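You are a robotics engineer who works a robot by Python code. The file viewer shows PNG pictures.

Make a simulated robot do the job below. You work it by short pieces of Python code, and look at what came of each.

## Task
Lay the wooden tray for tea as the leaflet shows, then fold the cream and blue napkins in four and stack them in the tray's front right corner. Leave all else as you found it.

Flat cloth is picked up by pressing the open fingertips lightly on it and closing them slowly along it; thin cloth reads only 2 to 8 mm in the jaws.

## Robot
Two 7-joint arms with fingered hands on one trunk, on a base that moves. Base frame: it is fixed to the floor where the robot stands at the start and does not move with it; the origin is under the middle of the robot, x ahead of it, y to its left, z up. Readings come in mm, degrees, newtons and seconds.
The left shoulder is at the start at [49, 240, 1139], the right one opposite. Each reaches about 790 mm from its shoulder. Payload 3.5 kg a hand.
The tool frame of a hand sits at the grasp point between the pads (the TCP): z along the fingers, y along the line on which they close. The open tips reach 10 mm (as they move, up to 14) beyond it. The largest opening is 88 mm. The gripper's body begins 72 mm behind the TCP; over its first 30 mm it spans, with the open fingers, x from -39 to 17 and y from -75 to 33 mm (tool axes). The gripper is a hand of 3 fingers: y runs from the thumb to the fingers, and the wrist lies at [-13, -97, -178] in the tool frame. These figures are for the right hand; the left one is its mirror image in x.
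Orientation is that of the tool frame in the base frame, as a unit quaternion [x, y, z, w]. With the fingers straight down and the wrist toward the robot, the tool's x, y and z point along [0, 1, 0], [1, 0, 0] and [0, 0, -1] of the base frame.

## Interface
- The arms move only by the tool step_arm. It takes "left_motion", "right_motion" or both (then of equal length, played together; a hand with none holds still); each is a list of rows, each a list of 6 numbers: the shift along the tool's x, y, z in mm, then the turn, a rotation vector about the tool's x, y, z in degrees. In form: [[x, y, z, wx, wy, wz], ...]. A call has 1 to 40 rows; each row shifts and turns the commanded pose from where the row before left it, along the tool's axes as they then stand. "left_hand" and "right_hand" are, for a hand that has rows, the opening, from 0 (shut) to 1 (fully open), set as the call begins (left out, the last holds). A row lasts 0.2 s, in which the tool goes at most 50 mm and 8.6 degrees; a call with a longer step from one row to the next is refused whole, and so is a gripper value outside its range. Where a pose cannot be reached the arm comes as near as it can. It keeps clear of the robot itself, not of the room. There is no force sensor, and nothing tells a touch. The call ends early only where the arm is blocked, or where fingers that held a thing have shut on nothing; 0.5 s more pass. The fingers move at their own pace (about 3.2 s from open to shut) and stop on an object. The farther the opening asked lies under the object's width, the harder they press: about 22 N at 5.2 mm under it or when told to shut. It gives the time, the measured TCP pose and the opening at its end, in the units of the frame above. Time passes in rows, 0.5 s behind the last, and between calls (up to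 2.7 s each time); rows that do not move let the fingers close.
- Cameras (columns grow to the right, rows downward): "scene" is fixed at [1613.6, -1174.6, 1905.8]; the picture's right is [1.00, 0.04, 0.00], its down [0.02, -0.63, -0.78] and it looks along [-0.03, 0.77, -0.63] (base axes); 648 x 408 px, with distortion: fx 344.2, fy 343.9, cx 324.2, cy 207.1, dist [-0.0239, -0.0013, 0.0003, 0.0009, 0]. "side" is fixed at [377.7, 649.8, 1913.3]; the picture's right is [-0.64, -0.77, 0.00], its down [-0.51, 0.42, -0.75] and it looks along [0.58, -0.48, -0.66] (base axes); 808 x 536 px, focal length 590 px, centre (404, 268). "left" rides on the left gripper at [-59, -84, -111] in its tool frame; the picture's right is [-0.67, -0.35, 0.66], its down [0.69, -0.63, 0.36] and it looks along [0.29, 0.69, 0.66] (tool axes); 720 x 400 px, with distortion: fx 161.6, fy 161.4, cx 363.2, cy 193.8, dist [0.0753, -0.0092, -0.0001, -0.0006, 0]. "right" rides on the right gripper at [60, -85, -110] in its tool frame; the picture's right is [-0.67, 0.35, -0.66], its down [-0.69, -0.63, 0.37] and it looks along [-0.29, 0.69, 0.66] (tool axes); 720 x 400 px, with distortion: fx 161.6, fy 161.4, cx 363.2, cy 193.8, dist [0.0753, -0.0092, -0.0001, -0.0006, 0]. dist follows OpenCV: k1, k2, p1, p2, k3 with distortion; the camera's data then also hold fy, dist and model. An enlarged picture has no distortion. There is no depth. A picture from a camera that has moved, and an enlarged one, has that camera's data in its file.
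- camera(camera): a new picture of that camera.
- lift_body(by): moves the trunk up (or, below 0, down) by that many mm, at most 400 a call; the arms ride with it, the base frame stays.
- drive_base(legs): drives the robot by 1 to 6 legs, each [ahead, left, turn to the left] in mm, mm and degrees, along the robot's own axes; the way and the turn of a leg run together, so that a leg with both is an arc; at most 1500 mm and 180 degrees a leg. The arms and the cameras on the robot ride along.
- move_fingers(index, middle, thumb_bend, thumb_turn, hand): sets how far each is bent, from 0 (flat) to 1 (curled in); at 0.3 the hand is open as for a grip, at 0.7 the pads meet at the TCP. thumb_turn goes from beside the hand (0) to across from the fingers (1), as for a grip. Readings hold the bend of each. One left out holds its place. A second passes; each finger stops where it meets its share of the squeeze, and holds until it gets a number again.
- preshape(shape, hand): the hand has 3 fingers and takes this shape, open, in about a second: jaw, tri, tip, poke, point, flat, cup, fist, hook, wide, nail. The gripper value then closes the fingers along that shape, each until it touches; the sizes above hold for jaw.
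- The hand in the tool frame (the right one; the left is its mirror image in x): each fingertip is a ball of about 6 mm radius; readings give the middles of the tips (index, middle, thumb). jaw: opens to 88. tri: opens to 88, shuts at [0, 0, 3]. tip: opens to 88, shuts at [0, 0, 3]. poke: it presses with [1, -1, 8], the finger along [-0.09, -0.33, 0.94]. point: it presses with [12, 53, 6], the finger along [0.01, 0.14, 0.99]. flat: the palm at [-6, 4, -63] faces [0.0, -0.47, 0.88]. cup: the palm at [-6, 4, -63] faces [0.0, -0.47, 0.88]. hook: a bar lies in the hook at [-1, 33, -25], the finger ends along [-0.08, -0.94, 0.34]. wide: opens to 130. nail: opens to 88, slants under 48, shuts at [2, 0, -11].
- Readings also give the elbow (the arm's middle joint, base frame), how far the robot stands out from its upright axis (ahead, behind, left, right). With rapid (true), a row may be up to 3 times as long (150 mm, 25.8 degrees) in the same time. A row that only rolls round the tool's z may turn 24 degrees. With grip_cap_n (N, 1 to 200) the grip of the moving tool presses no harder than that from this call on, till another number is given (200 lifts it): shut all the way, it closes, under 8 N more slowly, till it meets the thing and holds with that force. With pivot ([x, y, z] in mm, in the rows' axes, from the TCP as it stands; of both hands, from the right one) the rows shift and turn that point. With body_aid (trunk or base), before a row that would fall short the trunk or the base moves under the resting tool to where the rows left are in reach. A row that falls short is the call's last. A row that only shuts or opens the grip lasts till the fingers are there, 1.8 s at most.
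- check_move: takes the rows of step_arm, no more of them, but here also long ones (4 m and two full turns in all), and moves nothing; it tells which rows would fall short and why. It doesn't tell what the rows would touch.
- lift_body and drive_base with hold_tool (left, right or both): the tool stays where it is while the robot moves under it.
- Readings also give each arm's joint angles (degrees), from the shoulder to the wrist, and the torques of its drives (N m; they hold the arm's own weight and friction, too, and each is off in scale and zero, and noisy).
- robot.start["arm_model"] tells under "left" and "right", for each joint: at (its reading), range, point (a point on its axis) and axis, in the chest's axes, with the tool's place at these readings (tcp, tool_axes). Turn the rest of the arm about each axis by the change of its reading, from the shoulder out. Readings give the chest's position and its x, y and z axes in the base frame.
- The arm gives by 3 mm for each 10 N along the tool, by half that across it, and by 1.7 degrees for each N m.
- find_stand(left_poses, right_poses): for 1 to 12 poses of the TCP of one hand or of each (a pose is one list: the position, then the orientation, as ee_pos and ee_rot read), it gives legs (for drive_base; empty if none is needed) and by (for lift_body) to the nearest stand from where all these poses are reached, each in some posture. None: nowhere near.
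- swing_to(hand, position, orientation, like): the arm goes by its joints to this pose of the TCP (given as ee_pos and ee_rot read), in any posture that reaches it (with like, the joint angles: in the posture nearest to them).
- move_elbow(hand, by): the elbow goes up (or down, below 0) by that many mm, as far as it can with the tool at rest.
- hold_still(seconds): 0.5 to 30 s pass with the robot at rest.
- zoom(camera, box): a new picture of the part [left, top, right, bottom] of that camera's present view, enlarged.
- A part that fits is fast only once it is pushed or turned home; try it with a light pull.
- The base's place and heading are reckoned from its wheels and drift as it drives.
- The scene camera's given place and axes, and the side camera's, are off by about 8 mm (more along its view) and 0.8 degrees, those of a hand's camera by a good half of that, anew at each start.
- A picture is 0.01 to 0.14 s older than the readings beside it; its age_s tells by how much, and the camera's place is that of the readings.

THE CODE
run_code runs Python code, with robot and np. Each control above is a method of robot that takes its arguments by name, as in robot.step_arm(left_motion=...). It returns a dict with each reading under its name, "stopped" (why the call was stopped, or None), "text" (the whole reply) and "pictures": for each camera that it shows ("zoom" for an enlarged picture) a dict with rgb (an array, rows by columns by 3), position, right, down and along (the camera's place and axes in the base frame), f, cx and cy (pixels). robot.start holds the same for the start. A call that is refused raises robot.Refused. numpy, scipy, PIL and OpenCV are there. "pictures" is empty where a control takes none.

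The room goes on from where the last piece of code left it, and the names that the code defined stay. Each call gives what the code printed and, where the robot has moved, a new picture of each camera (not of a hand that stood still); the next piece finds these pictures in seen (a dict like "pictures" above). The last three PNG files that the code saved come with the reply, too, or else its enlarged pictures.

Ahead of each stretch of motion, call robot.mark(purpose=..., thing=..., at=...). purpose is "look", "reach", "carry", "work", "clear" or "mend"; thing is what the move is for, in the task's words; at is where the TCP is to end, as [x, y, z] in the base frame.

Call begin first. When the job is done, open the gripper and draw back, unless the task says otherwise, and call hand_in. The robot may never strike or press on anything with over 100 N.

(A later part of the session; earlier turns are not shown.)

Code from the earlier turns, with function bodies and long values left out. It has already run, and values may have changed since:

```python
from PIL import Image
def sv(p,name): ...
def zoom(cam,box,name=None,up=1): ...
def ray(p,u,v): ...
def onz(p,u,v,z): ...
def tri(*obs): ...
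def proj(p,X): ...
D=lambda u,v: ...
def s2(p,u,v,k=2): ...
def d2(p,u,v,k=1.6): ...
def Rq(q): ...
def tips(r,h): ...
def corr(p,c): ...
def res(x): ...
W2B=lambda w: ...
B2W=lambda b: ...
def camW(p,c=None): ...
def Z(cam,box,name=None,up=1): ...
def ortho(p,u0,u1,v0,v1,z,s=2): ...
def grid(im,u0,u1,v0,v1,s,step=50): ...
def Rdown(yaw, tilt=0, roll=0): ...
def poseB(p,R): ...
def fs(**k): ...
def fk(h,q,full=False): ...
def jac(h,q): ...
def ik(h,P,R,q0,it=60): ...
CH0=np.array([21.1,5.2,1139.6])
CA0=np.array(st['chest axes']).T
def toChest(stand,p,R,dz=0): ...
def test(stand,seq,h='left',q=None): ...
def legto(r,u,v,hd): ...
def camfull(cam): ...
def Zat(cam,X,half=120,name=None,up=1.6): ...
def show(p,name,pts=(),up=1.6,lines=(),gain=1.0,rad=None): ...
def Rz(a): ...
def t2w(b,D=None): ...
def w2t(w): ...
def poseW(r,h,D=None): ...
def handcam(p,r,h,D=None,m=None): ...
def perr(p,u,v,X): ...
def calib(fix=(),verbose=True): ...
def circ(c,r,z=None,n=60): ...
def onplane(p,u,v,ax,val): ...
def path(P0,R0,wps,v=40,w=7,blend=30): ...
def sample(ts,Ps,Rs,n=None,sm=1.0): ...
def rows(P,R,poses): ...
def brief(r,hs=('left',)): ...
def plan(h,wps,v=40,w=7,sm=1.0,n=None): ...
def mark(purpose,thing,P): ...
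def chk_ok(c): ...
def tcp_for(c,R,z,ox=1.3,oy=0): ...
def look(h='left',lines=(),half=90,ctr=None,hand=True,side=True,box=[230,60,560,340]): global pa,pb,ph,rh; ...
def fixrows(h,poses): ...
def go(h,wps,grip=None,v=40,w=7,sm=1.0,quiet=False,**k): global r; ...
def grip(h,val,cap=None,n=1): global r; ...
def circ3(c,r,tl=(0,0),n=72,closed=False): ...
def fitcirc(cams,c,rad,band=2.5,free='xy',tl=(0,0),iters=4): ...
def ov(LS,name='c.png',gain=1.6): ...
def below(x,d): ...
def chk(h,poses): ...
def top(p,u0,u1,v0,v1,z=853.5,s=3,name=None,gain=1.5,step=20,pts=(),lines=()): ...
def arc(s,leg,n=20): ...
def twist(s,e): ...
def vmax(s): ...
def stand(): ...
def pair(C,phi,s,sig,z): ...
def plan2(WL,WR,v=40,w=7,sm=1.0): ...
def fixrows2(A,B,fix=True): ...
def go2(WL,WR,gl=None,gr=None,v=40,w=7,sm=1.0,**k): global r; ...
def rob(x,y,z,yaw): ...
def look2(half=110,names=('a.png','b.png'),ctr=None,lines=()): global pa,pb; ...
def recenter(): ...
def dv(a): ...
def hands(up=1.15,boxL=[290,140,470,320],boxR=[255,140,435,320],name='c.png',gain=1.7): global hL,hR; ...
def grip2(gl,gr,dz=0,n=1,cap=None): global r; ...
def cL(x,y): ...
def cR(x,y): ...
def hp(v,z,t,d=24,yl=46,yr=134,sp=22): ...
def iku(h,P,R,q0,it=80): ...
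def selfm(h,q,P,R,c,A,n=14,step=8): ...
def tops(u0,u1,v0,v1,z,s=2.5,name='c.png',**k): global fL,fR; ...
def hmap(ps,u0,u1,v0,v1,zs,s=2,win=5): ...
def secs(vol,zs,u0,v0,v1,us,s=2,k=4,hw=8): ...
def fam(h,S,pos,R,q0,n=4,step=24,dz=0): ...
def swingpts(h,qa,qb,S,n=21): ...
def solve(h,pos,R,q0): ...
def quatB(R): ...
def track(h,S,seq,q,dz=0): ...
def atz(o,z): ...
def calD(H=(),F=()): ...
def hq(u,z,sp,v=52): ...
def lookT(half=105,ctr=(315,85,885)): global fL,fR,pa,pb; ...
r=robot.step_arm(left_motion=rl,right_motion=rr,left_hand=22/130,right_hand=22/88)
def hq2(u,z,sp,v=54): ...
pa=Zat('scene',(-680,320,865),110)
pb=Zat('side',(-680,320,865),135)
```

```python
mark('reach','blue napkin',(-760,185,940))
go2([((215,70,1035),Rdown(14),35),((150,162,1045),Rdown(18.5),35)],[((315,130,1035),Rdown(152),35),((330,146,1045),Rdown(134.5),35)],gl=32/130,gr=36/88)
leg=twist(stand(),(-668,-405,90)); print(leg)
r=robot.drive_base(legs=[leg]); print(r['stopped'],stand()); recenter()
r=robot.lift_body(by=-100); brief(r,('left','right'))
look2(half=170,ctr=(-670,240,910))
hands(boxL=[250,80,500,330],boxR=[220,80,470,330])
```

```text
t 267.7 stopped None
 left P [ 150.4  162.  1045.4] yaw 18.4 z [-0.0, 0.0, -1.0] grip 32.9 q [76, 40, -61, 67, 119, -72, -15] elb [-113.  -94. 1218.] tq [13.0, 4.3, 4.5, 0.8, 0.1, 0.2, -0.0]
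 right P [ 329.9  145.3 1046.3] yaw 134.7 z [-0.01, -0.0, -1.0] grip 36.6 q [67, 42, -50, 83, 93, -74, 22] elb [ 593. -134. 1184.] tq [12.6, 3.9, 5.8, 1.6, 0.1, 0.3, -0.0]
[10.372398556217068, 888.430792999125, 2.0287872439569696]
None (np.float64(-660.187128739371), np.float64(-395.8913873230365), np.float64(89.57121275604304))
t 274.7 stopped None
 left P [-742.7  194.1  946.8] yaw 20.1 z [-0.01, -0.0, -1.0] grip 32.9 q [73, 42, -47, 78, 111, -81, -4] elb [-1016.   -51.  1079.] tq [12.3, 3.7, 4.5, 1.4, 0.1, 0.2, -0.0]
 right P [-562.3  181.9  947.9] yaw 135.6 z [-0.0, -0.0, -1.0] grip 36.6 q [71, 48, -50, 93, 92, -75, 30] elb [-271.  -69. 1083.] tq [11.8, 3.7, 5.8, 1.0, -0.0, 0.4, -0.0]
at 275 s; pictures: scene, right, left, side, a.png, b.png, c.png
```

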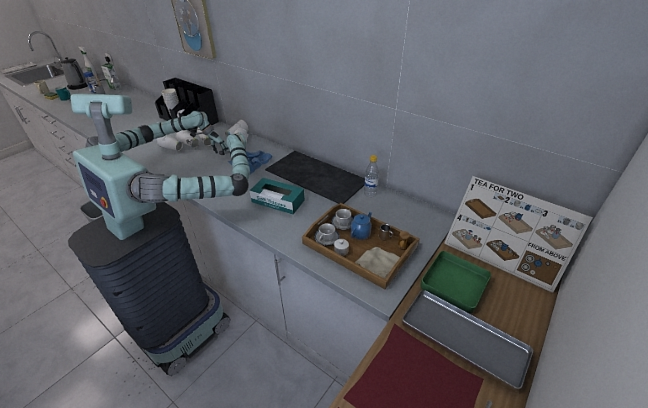

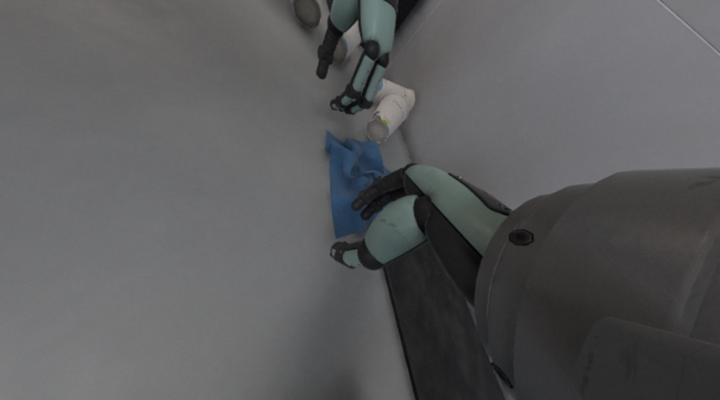

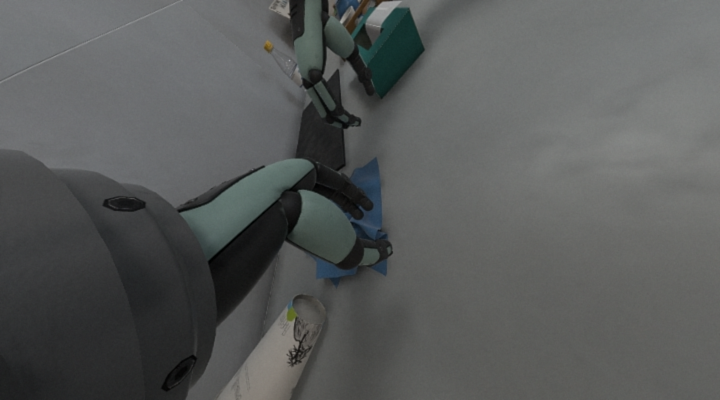

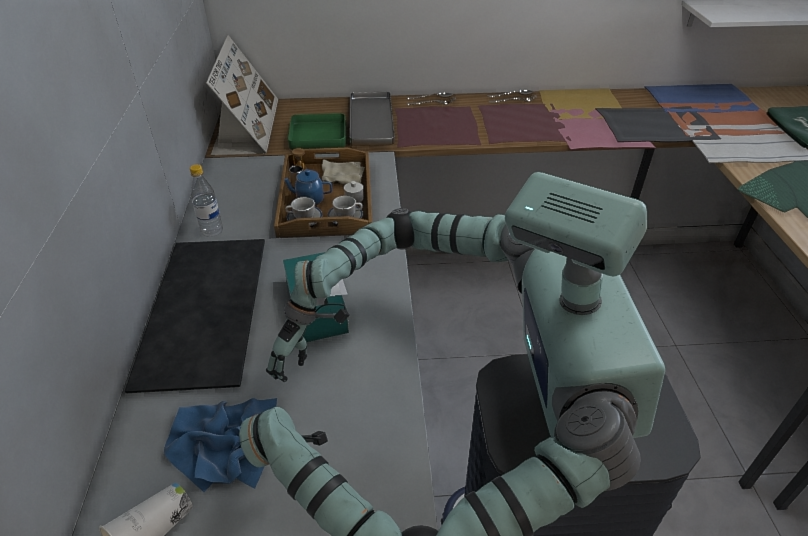

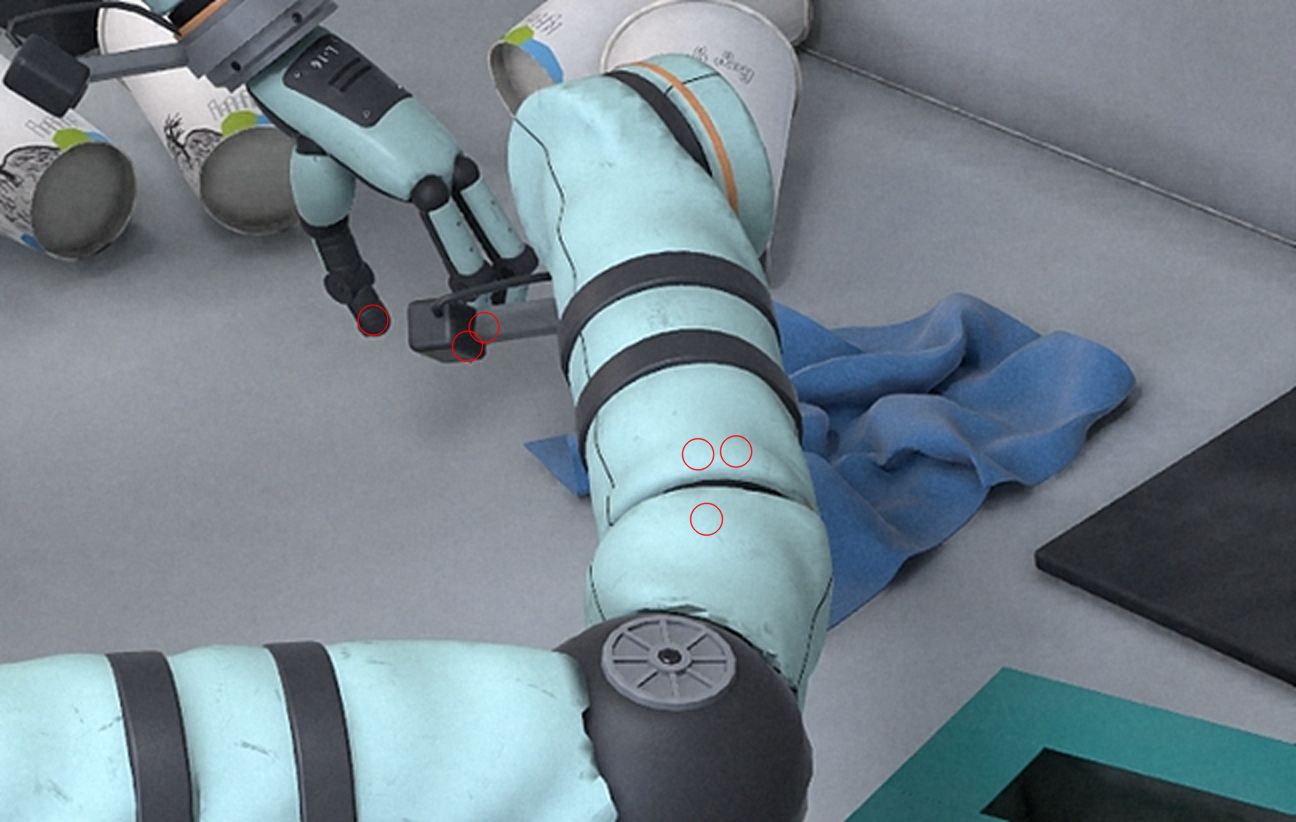

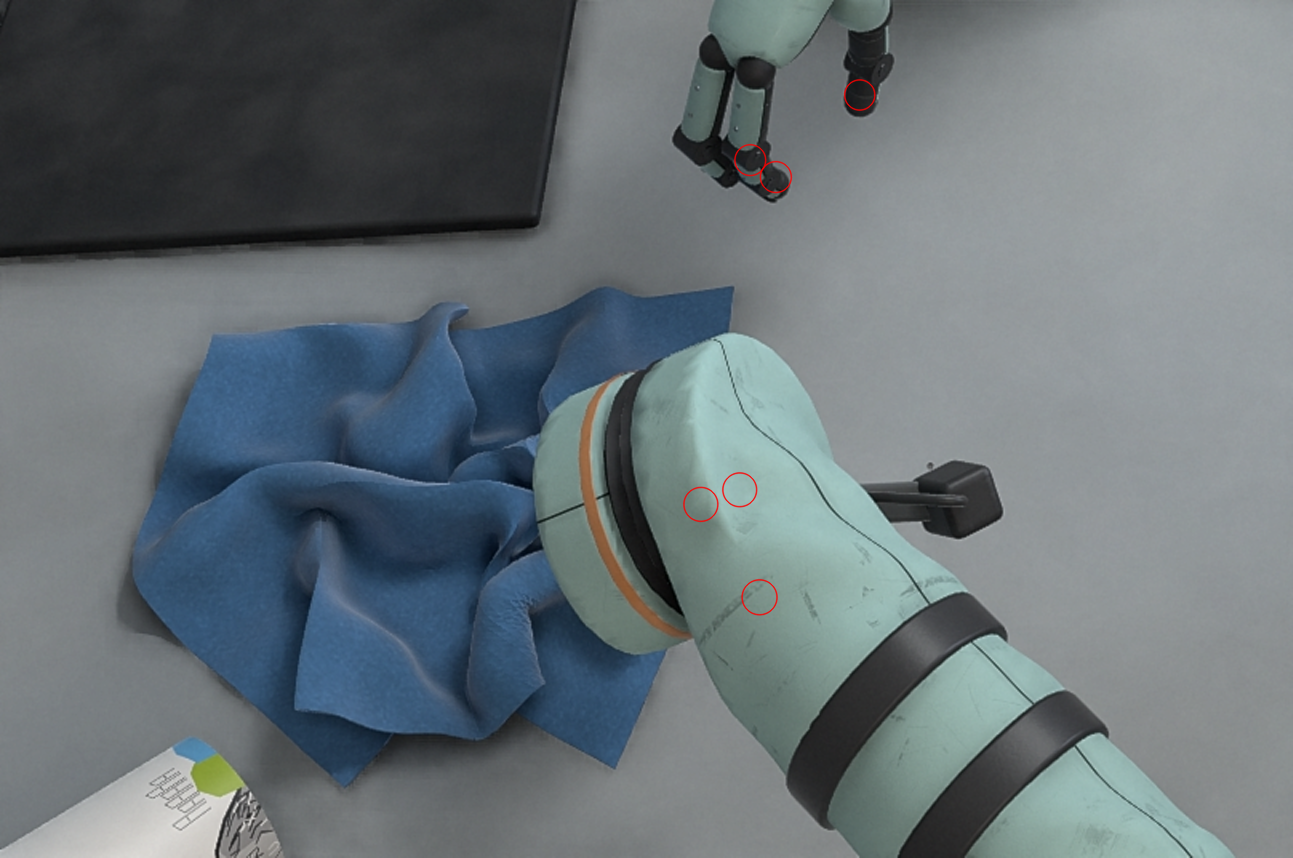

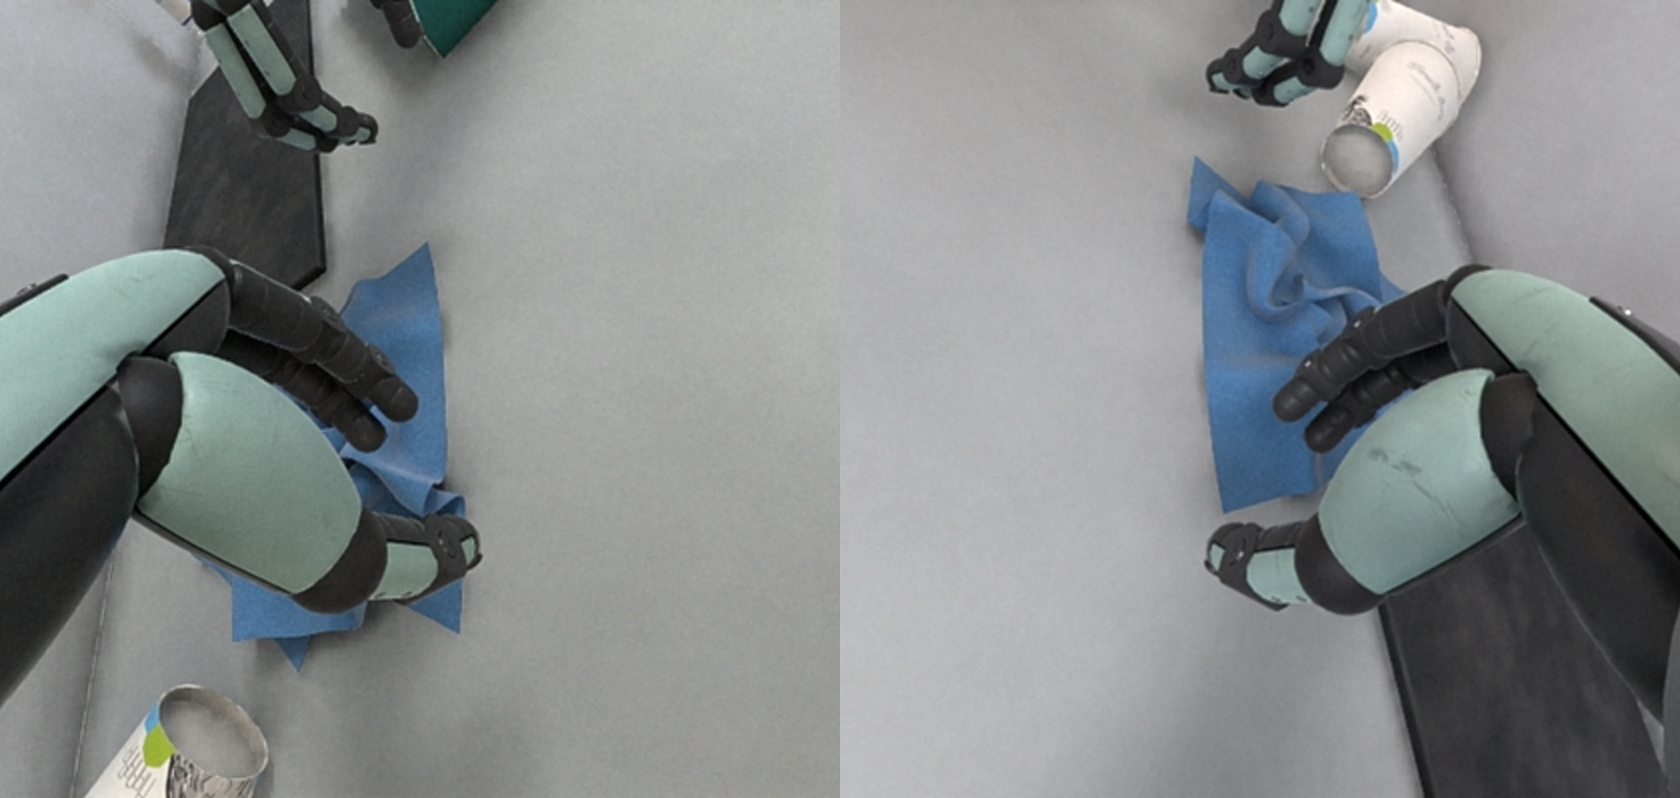

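```python
zL=zoom('left',[250,80,500,330]); zR=zoom('right',[220,80,470,330])
b1=np.array([-564.9,225.3,853.3]); b2=np.array([-773.6,249.0,853.3])
calD([('left',zL,(427+300)/2,242/2,b1,1),('left',zL,(460+300)/2,633/2,b2,.7),('right',zR,(1225-540)/2,513/2,b1,.7),('right',zR,(1196-540)/2,156/2,b2,1)],
     [(pa,186.5,160.5,tips(r,'left')[2],1),(pb,860/1.6,100/1.6,tips(r,'right')[2],1)])
hands(boxL=[335,195,425,285],boxR=[305,115,385,195],gain=2.2)
pz=Zat('side',(-735,270,865),50); show(pz,'b.png',up=1.6,gain=2.2);
```

```text
H [-564.9  225.3  853.3] [ 0.3 -0.5  0.1]
H [-773.6  249.   853.3] [-0.1  0.3  0.2]
H [-564.9  225.3  853.3] [-0.2 -0.1 -0.1]
H [-773.6  249.   853.3] [-0.4  0.1  0.5]
F [-0.4  0.4  0.9]
F [-0.2 -0.4 -0.2]
D [15.3  0.1  1.3 -1.1] (np.float64(-668.6768494597209), np.float64(-395.34091972480525), np.float64(88.94471430670073))
at 275 s; pictures: c.png, b.png
```

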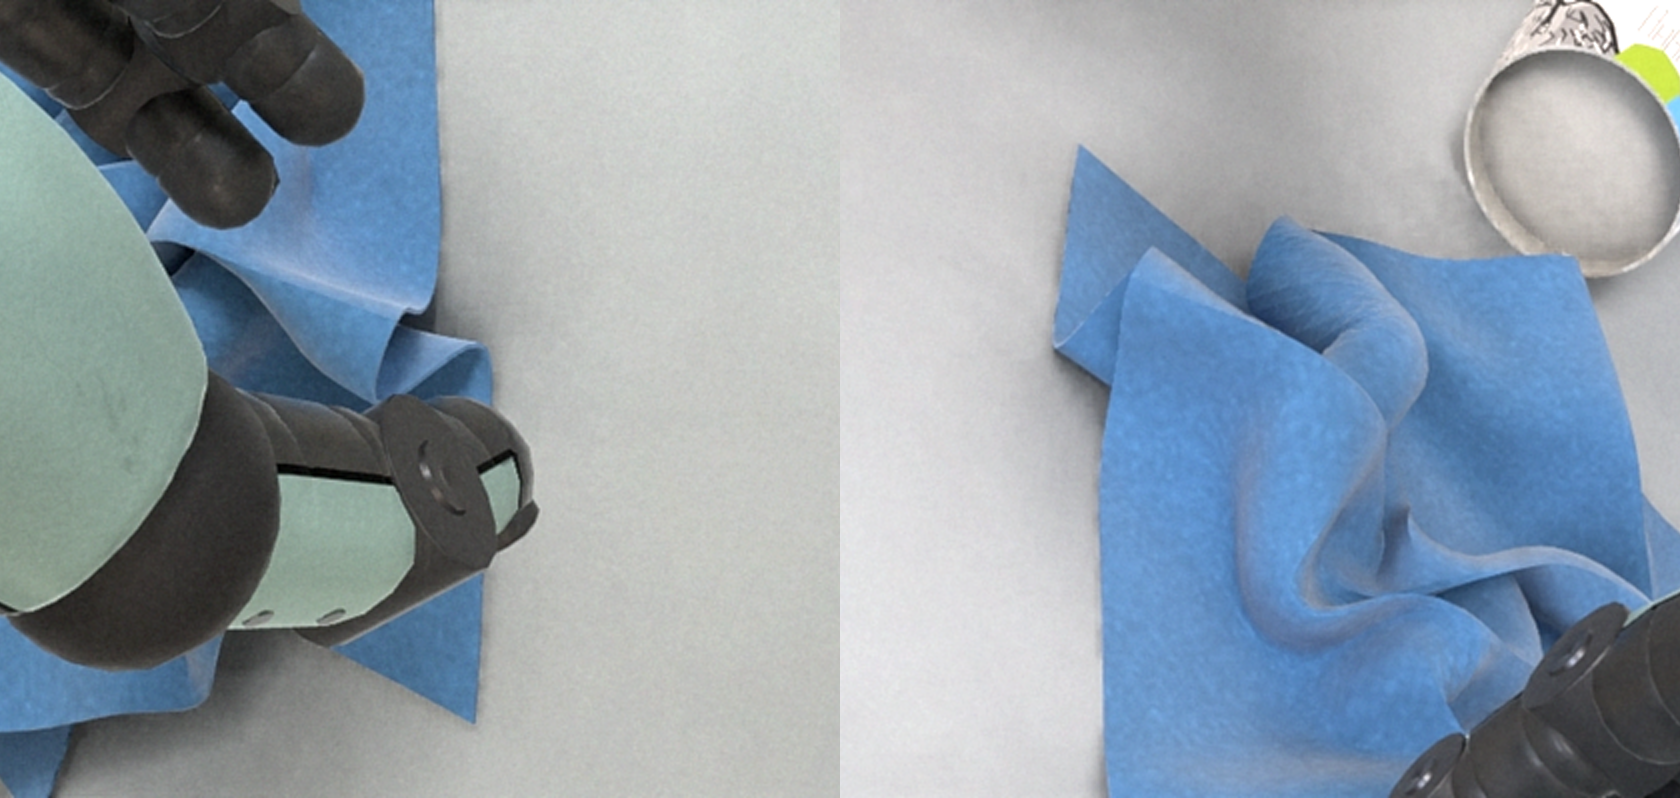

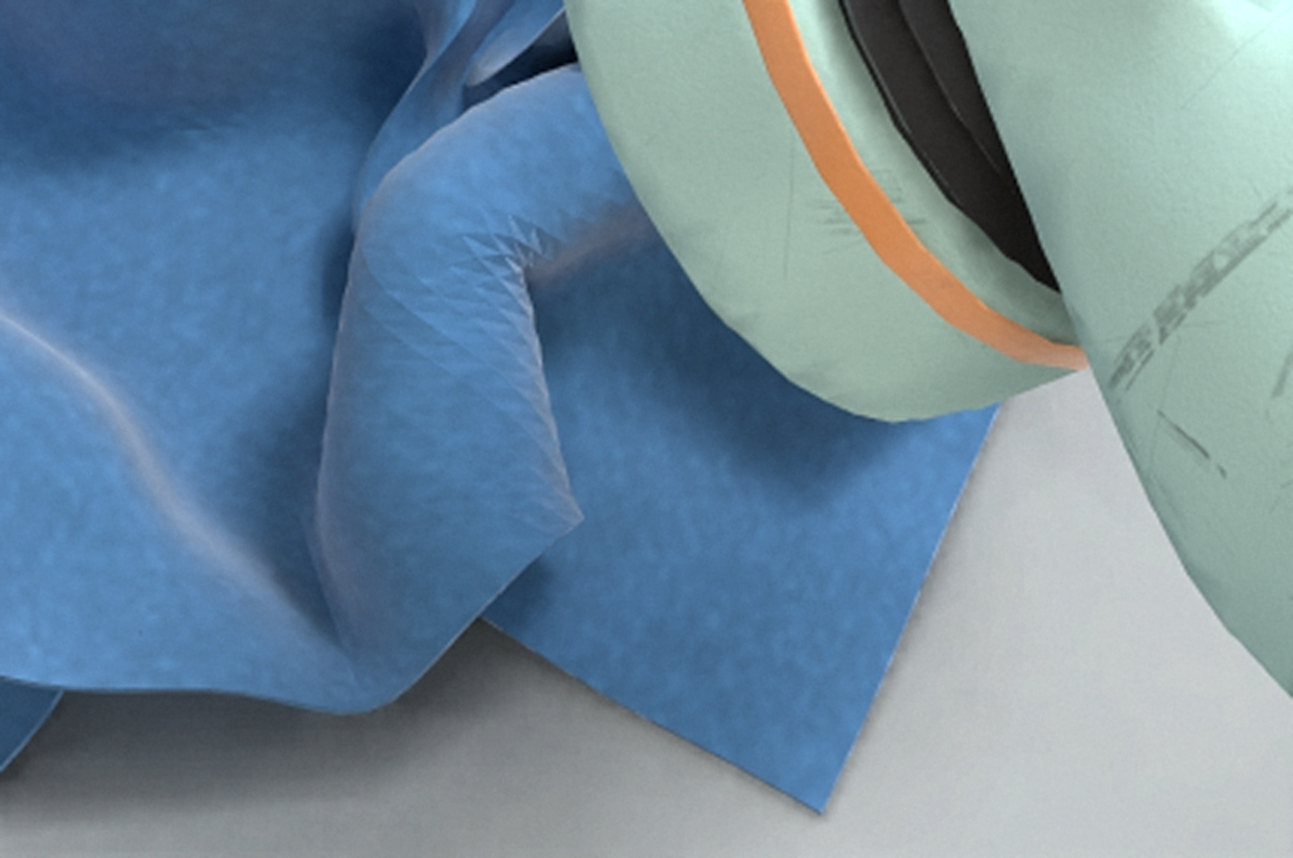

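```python
print(tri(cL(377,400),cR(1152,246)))
def curve_tri(ptsA,fA,ptsB,fB):
    B=np.array(ptsB,float); Bs=np.concatenate([np.linspace(B[i],B[i+1],20) for i in range(len(B)-1)])
    for a in ptsA:
        best=min((tri(fA(*a),fB(*b)) for b in Bs),key=lambda x:sum(x[1])); print(a,best[0].round(1),best[1])
curve_tri([(340,378),(300,348),(262,292),(200,250)],cL,[(1152,246),(1240,312),(1330,355),(1385,420),(1380,470)],cR)
print(tri(d2(pz,583,519),cR(1283,216)),tri(d2(pz,525,268),cR(1325,352)))
print('inner fold',tri(cL(485,347),cR(1056,346)))
```

```text
(array([-731.2,  242. ,  875.9]), [0.2, 0.2])
(340, 378) [-726.2  247.8  877.1] [0.0, 0.0]
(300, 348) [-720.3  252.9  879.5] [0.0, 0.0]
(262, 292) [-712.1  253.7  886. ] [0.2, 0.2]
(200, 250) [-704.1  260.6  892.1] [0.2, 0.2]
(array([-750. ,  274.3,  875.1]), [1.7, 1.7]) (array([-721. ,  282.1,  873.6]), [1.3, 1.3])
inner fold (array([-721.3,  233.3,  855.3]), [0.6, 0.6])
at 275 s; pictures: none, as the robot has not moved
```

```python
Rl=Rdown(15,0.5); Rr=Rdown(136.5,1.5)
PL=np.array([-743.2,257.4,861.0]); PR=np.array([-591.0,250.2,861.0])
mark('reach','blue napkin',PL)
go2([(PL+[-6,-4,42],Rl,25),(PL+[-3,-1,16],Rl,11),(PL,Rl,6)],[(PR+[4,-5,42],Rr,25),(PR+[0,0,16],Rr,11),(PR,Rr,6)])
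print(t2w(tips(r,'left')),t2w(tips(r,'right')))
hands(boxL=[310,170,430,290],boxR=[295,170,415,290],gain=2.2)
pz=Zat('side',(-670,260,875),110); show(pz,'b.png',up=1.6,gain=2.0);
```

```text
t 277.2 stopped None
 left P [-743.1  257.8  861.8] yaw 15.2 z [0.01, 0.0, -1.0] grip 32.9 q [75, 26, -44, 41, 111, -79, -34] elb [-938.  -30. 1056.] tq [12.8, 3.1, 2.4, 1.7, 0.0, -0.1, -0.0]
 right P [-590.1  248.9  861.9] yaw 136.6 z [-0.02, 0.02, -1.0] grip 36.3 q [70, 32, -51, 65, 87, -63, 8] elb [-347.  -54. 1041.] tq [12.7, 3.1, 4.1, 2.2, 0.2, 0.2, -0.0]
[[-720.7  258.2  858.6]
 [-724.9  271.7  859.2]
 [-765.8  251.2  859.5]] [[-610.8  261.2  859.6]
 [-601.5  272.1  859.1]
 [-572.2  231.8  859.2]]
at 277 s; pictures: scene, right, left, side, c.png, b.png
```

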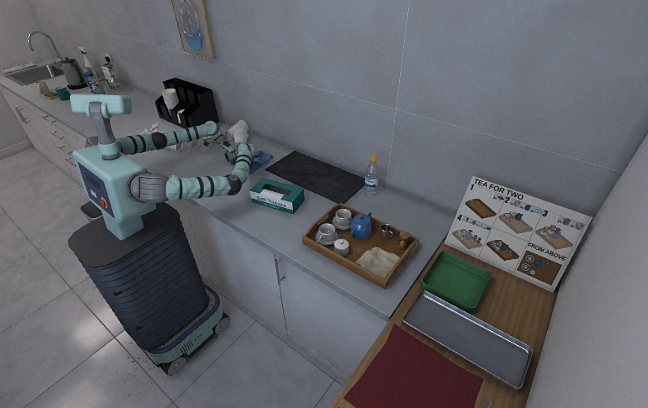

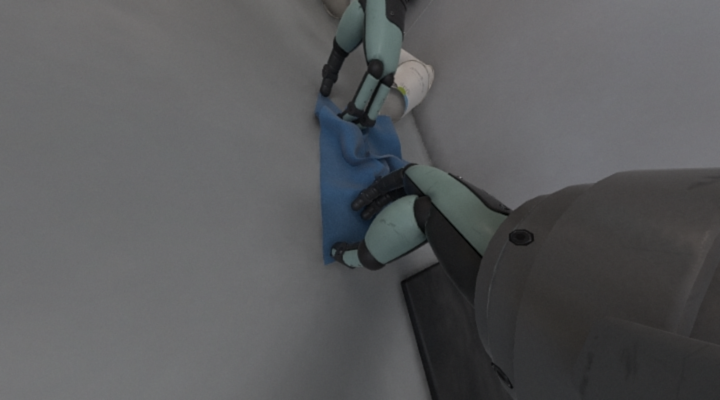

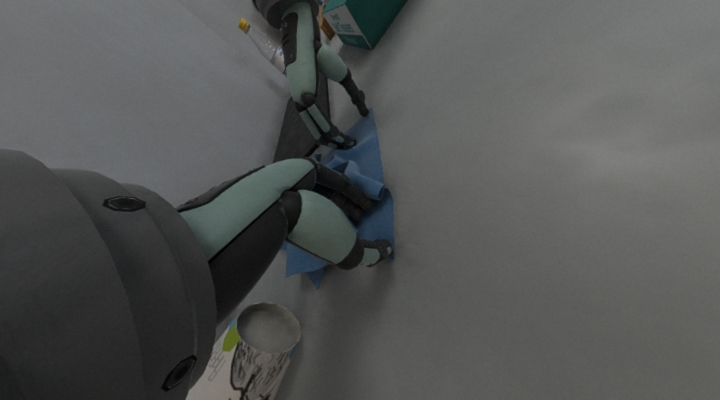

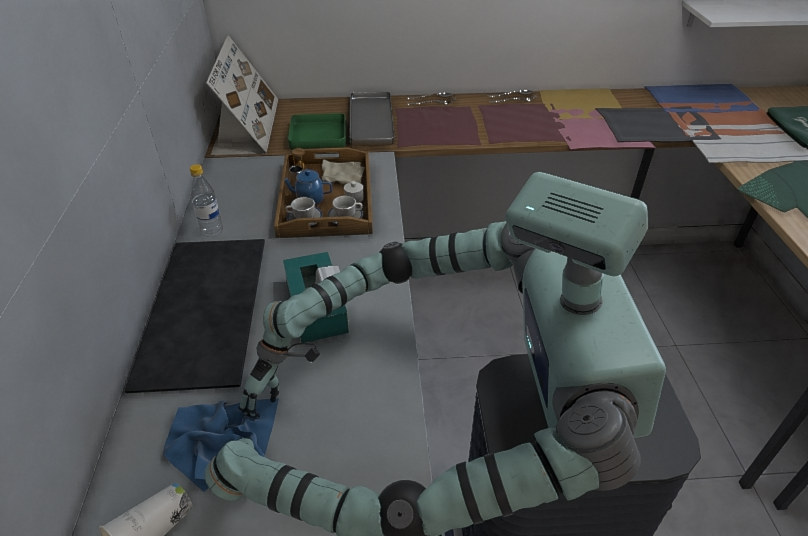

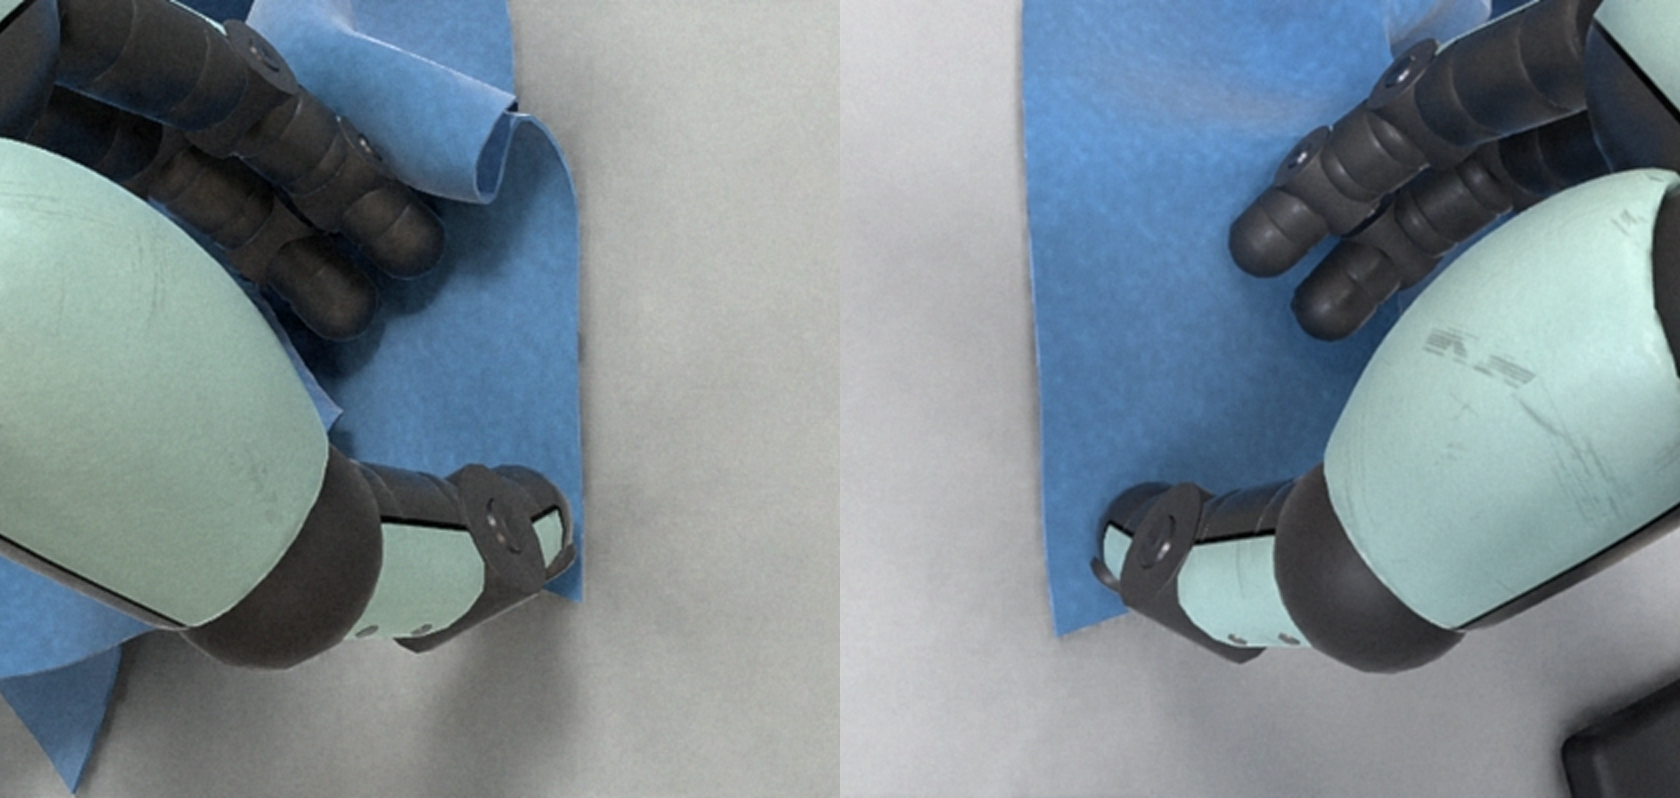

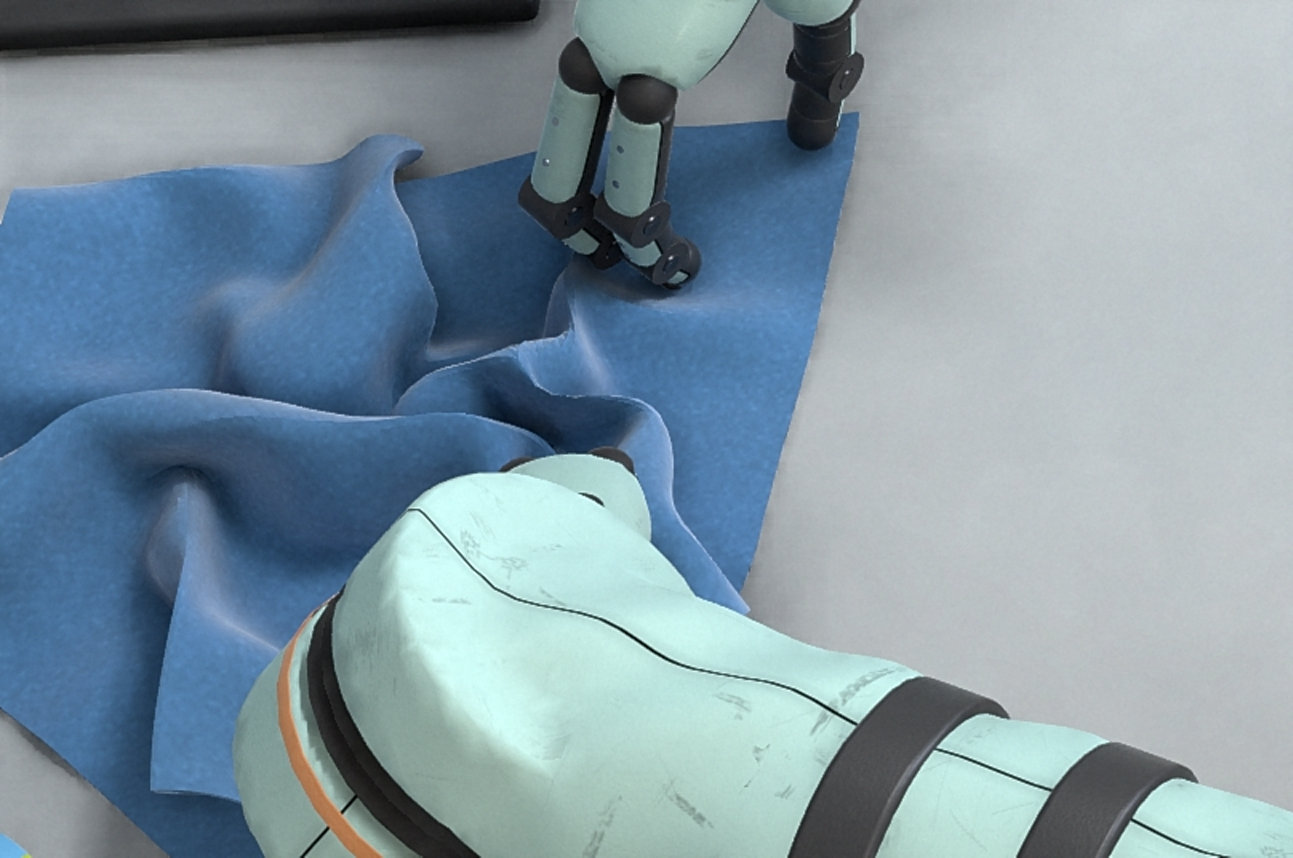

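```python
mark('work','blue napkin',PL)
grip2(0,0,dz=1.4,n=8,cap=7)
hands(boxL=[310,170,430,290],boxR=[295,170,415,290],gain=2.2,name='a.png')
mark('work','blue napkin',(-748,240,922))
go2([((-743,257,880),Rl,10),((-748,240,922),Rdown(22),20)],[((-590,249,880),Rr,10),((-582,236,922),Rdown(138),20)])
hands(boxL=[250,80,500,330],boxR=[220,80,470,330],gain=2.0)
pz=Zat('side',(-670,290,885),130); show(pz,'b.png',up=1.6,gain=2.0);
```

```text
t 279.2 stopped None
 left P [-743.1  256.6  862.5] yaw 15.2 z [0.01, 0.0, -1.0] grip 0.0 q [75, 25, -44, 41, 111, -79, -34] elb [-938.  -30. 1056.] tq [11.2, 2.4, 1.7, 1.4, -0.0, -0.1, -0.0]
 right P [-590.9  248.5  862.6] yaw 136.6 z [-0.02, 0.02, -1.0] grip 0.0 q [70, 32, -51, 64, 87, -63, 8] elb [-349.  -54. 1041.] tq [10.2, 2.7, 2.6, 1.2, -0.1, -0.1, -0.0]
[[-4.9, 1.0, 3.0], [10.3, -0.2, 3.7], [0.7, -6.1, 4.3]] [[6.4, 1.1, 3.0], [-10.4, 0.1, 4.0], [0.2, -10.9, 2.8]]
cmd offset right [-0.8 -1.1  3.8]
t 281.9 stopped None
 left P [-748.4  240.8  921.3] yaw 21.8 z [-0.0, 0.0, -1.0] grip 0.0 q [74, 35, -45, 62, 109, -80, -13] elb [-986.  -36. 1070.] tq [13.2, 4.4, 4.1, 2.0, 0.2, 0.1, -0.0]
 right P [-582.2  236.   923. ] yaw 137.9 z [-0.01, 0.0, -1.0] grip 0.0 q [74, 38, -50, 73, 93, -72, 15] elb [-327.  -50. 1071.] tq [13.4, 4.1, 5.2, 2.4, 0.1, 0.3, 0.0]
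at 283 s; pictures: scene, right, left, side, a.png, c.png, b.png
```

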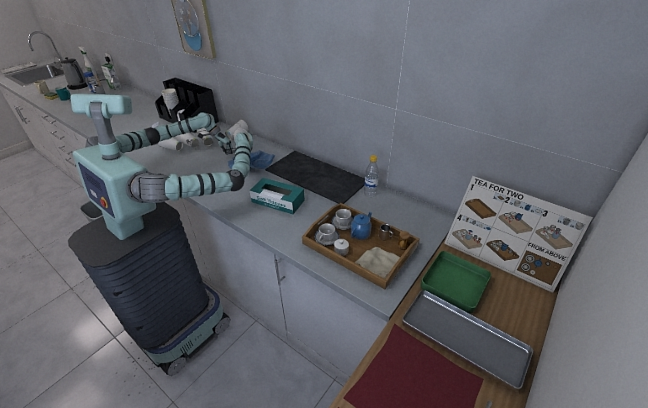

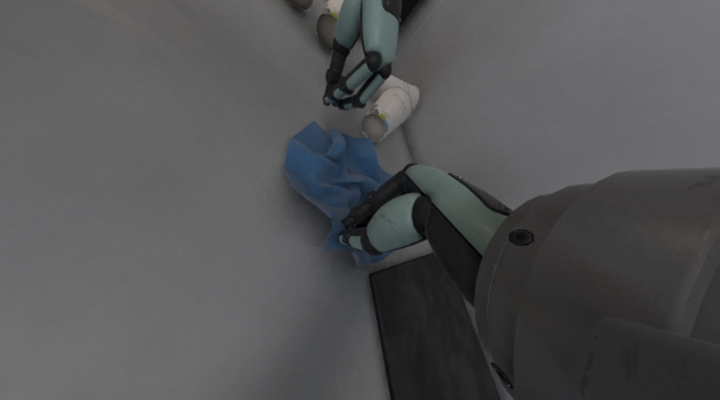

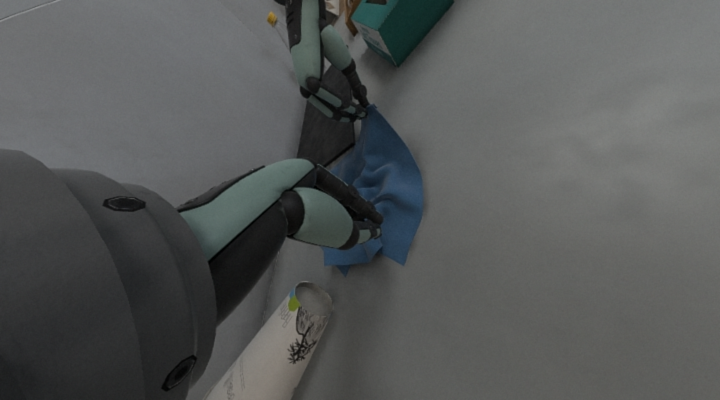

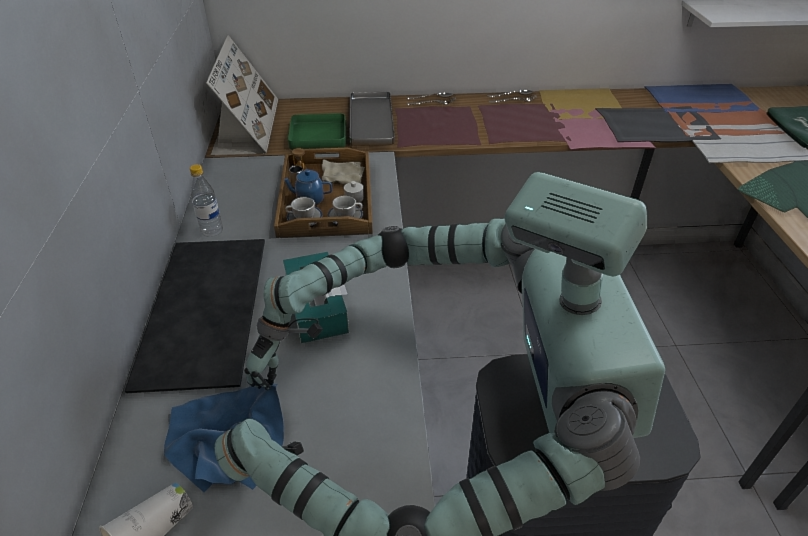

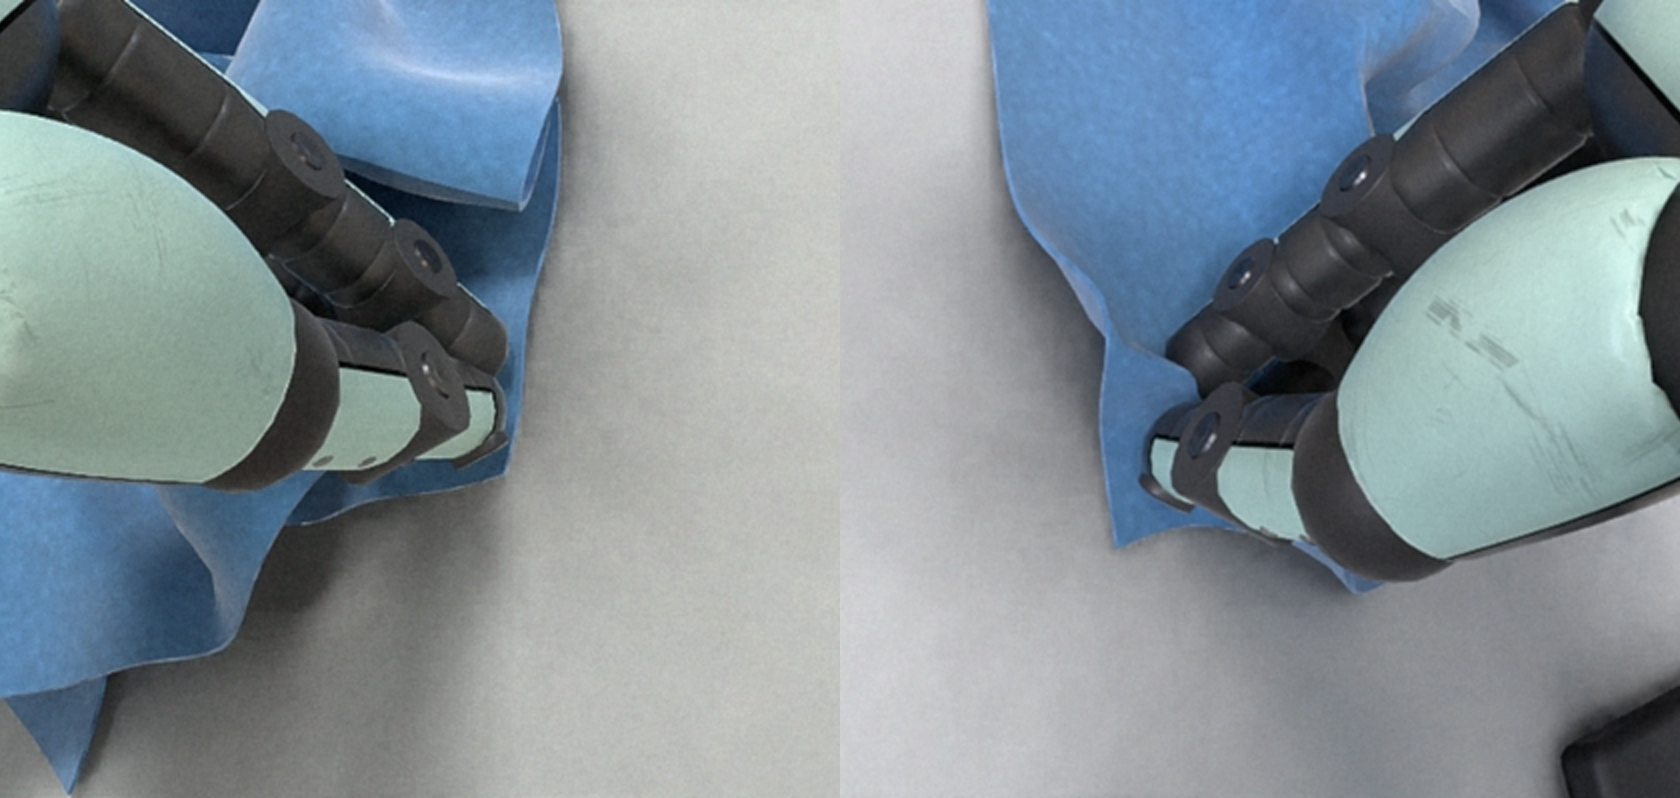

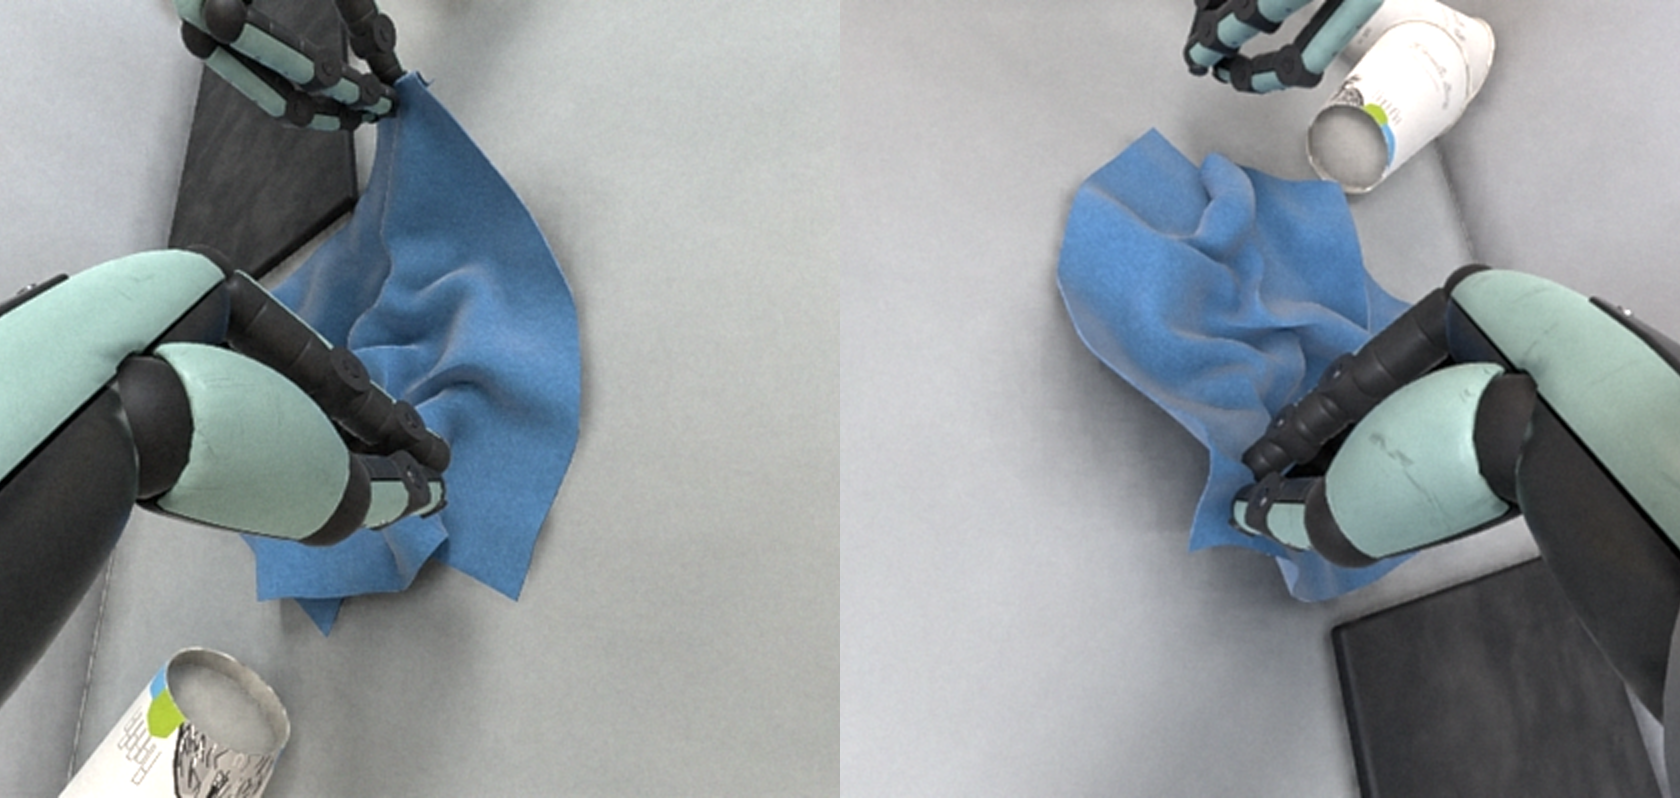

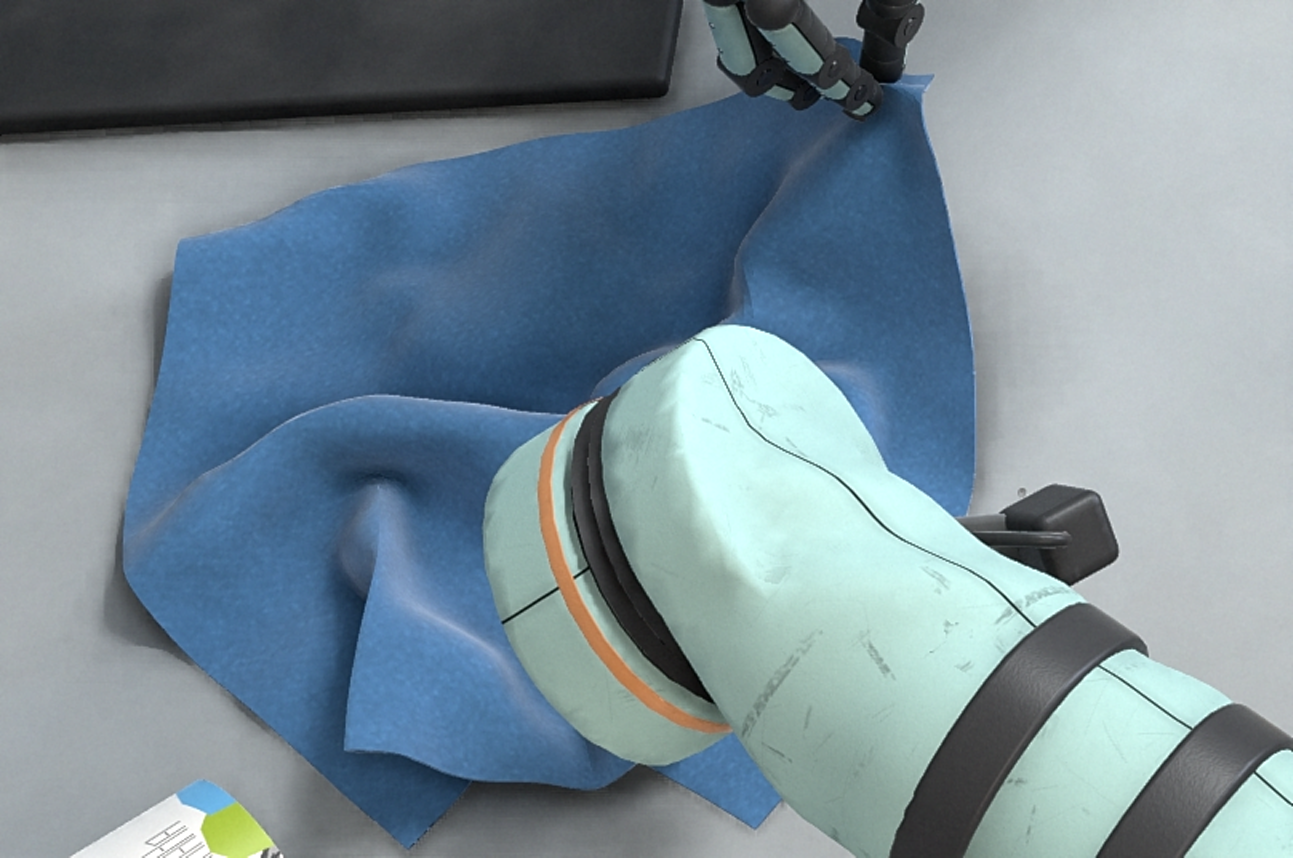

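```python
print('b2',tri(cL(517,601),cR(1155,127),d2(pz,754,828)))
print('left pleat tip',tri(cL(446,538),cR(1215,153)))
zR=handcam(zoom('right',[260,105,380,225]),r,'right'); show(zR,'a.png',up=2,gain=2.0)
zL=handcam(zoom('left',[340,160,460,290]),r,'left')
Image.fromarray(np.hstack([top(p,-790,-650,190,330,854,5.5,gain=2.2,step=10) for p in (zL,zR)])).save('c.png')
```

```text
b2 (array([-775.1,  253. ,  853.1]), [0.1, 0.3, 0.2])
left pleat tip (array([-752.8,  270.6,  870.3]), [3.5, 3.5])
at 283 s; pictures: a.png, c.png
```

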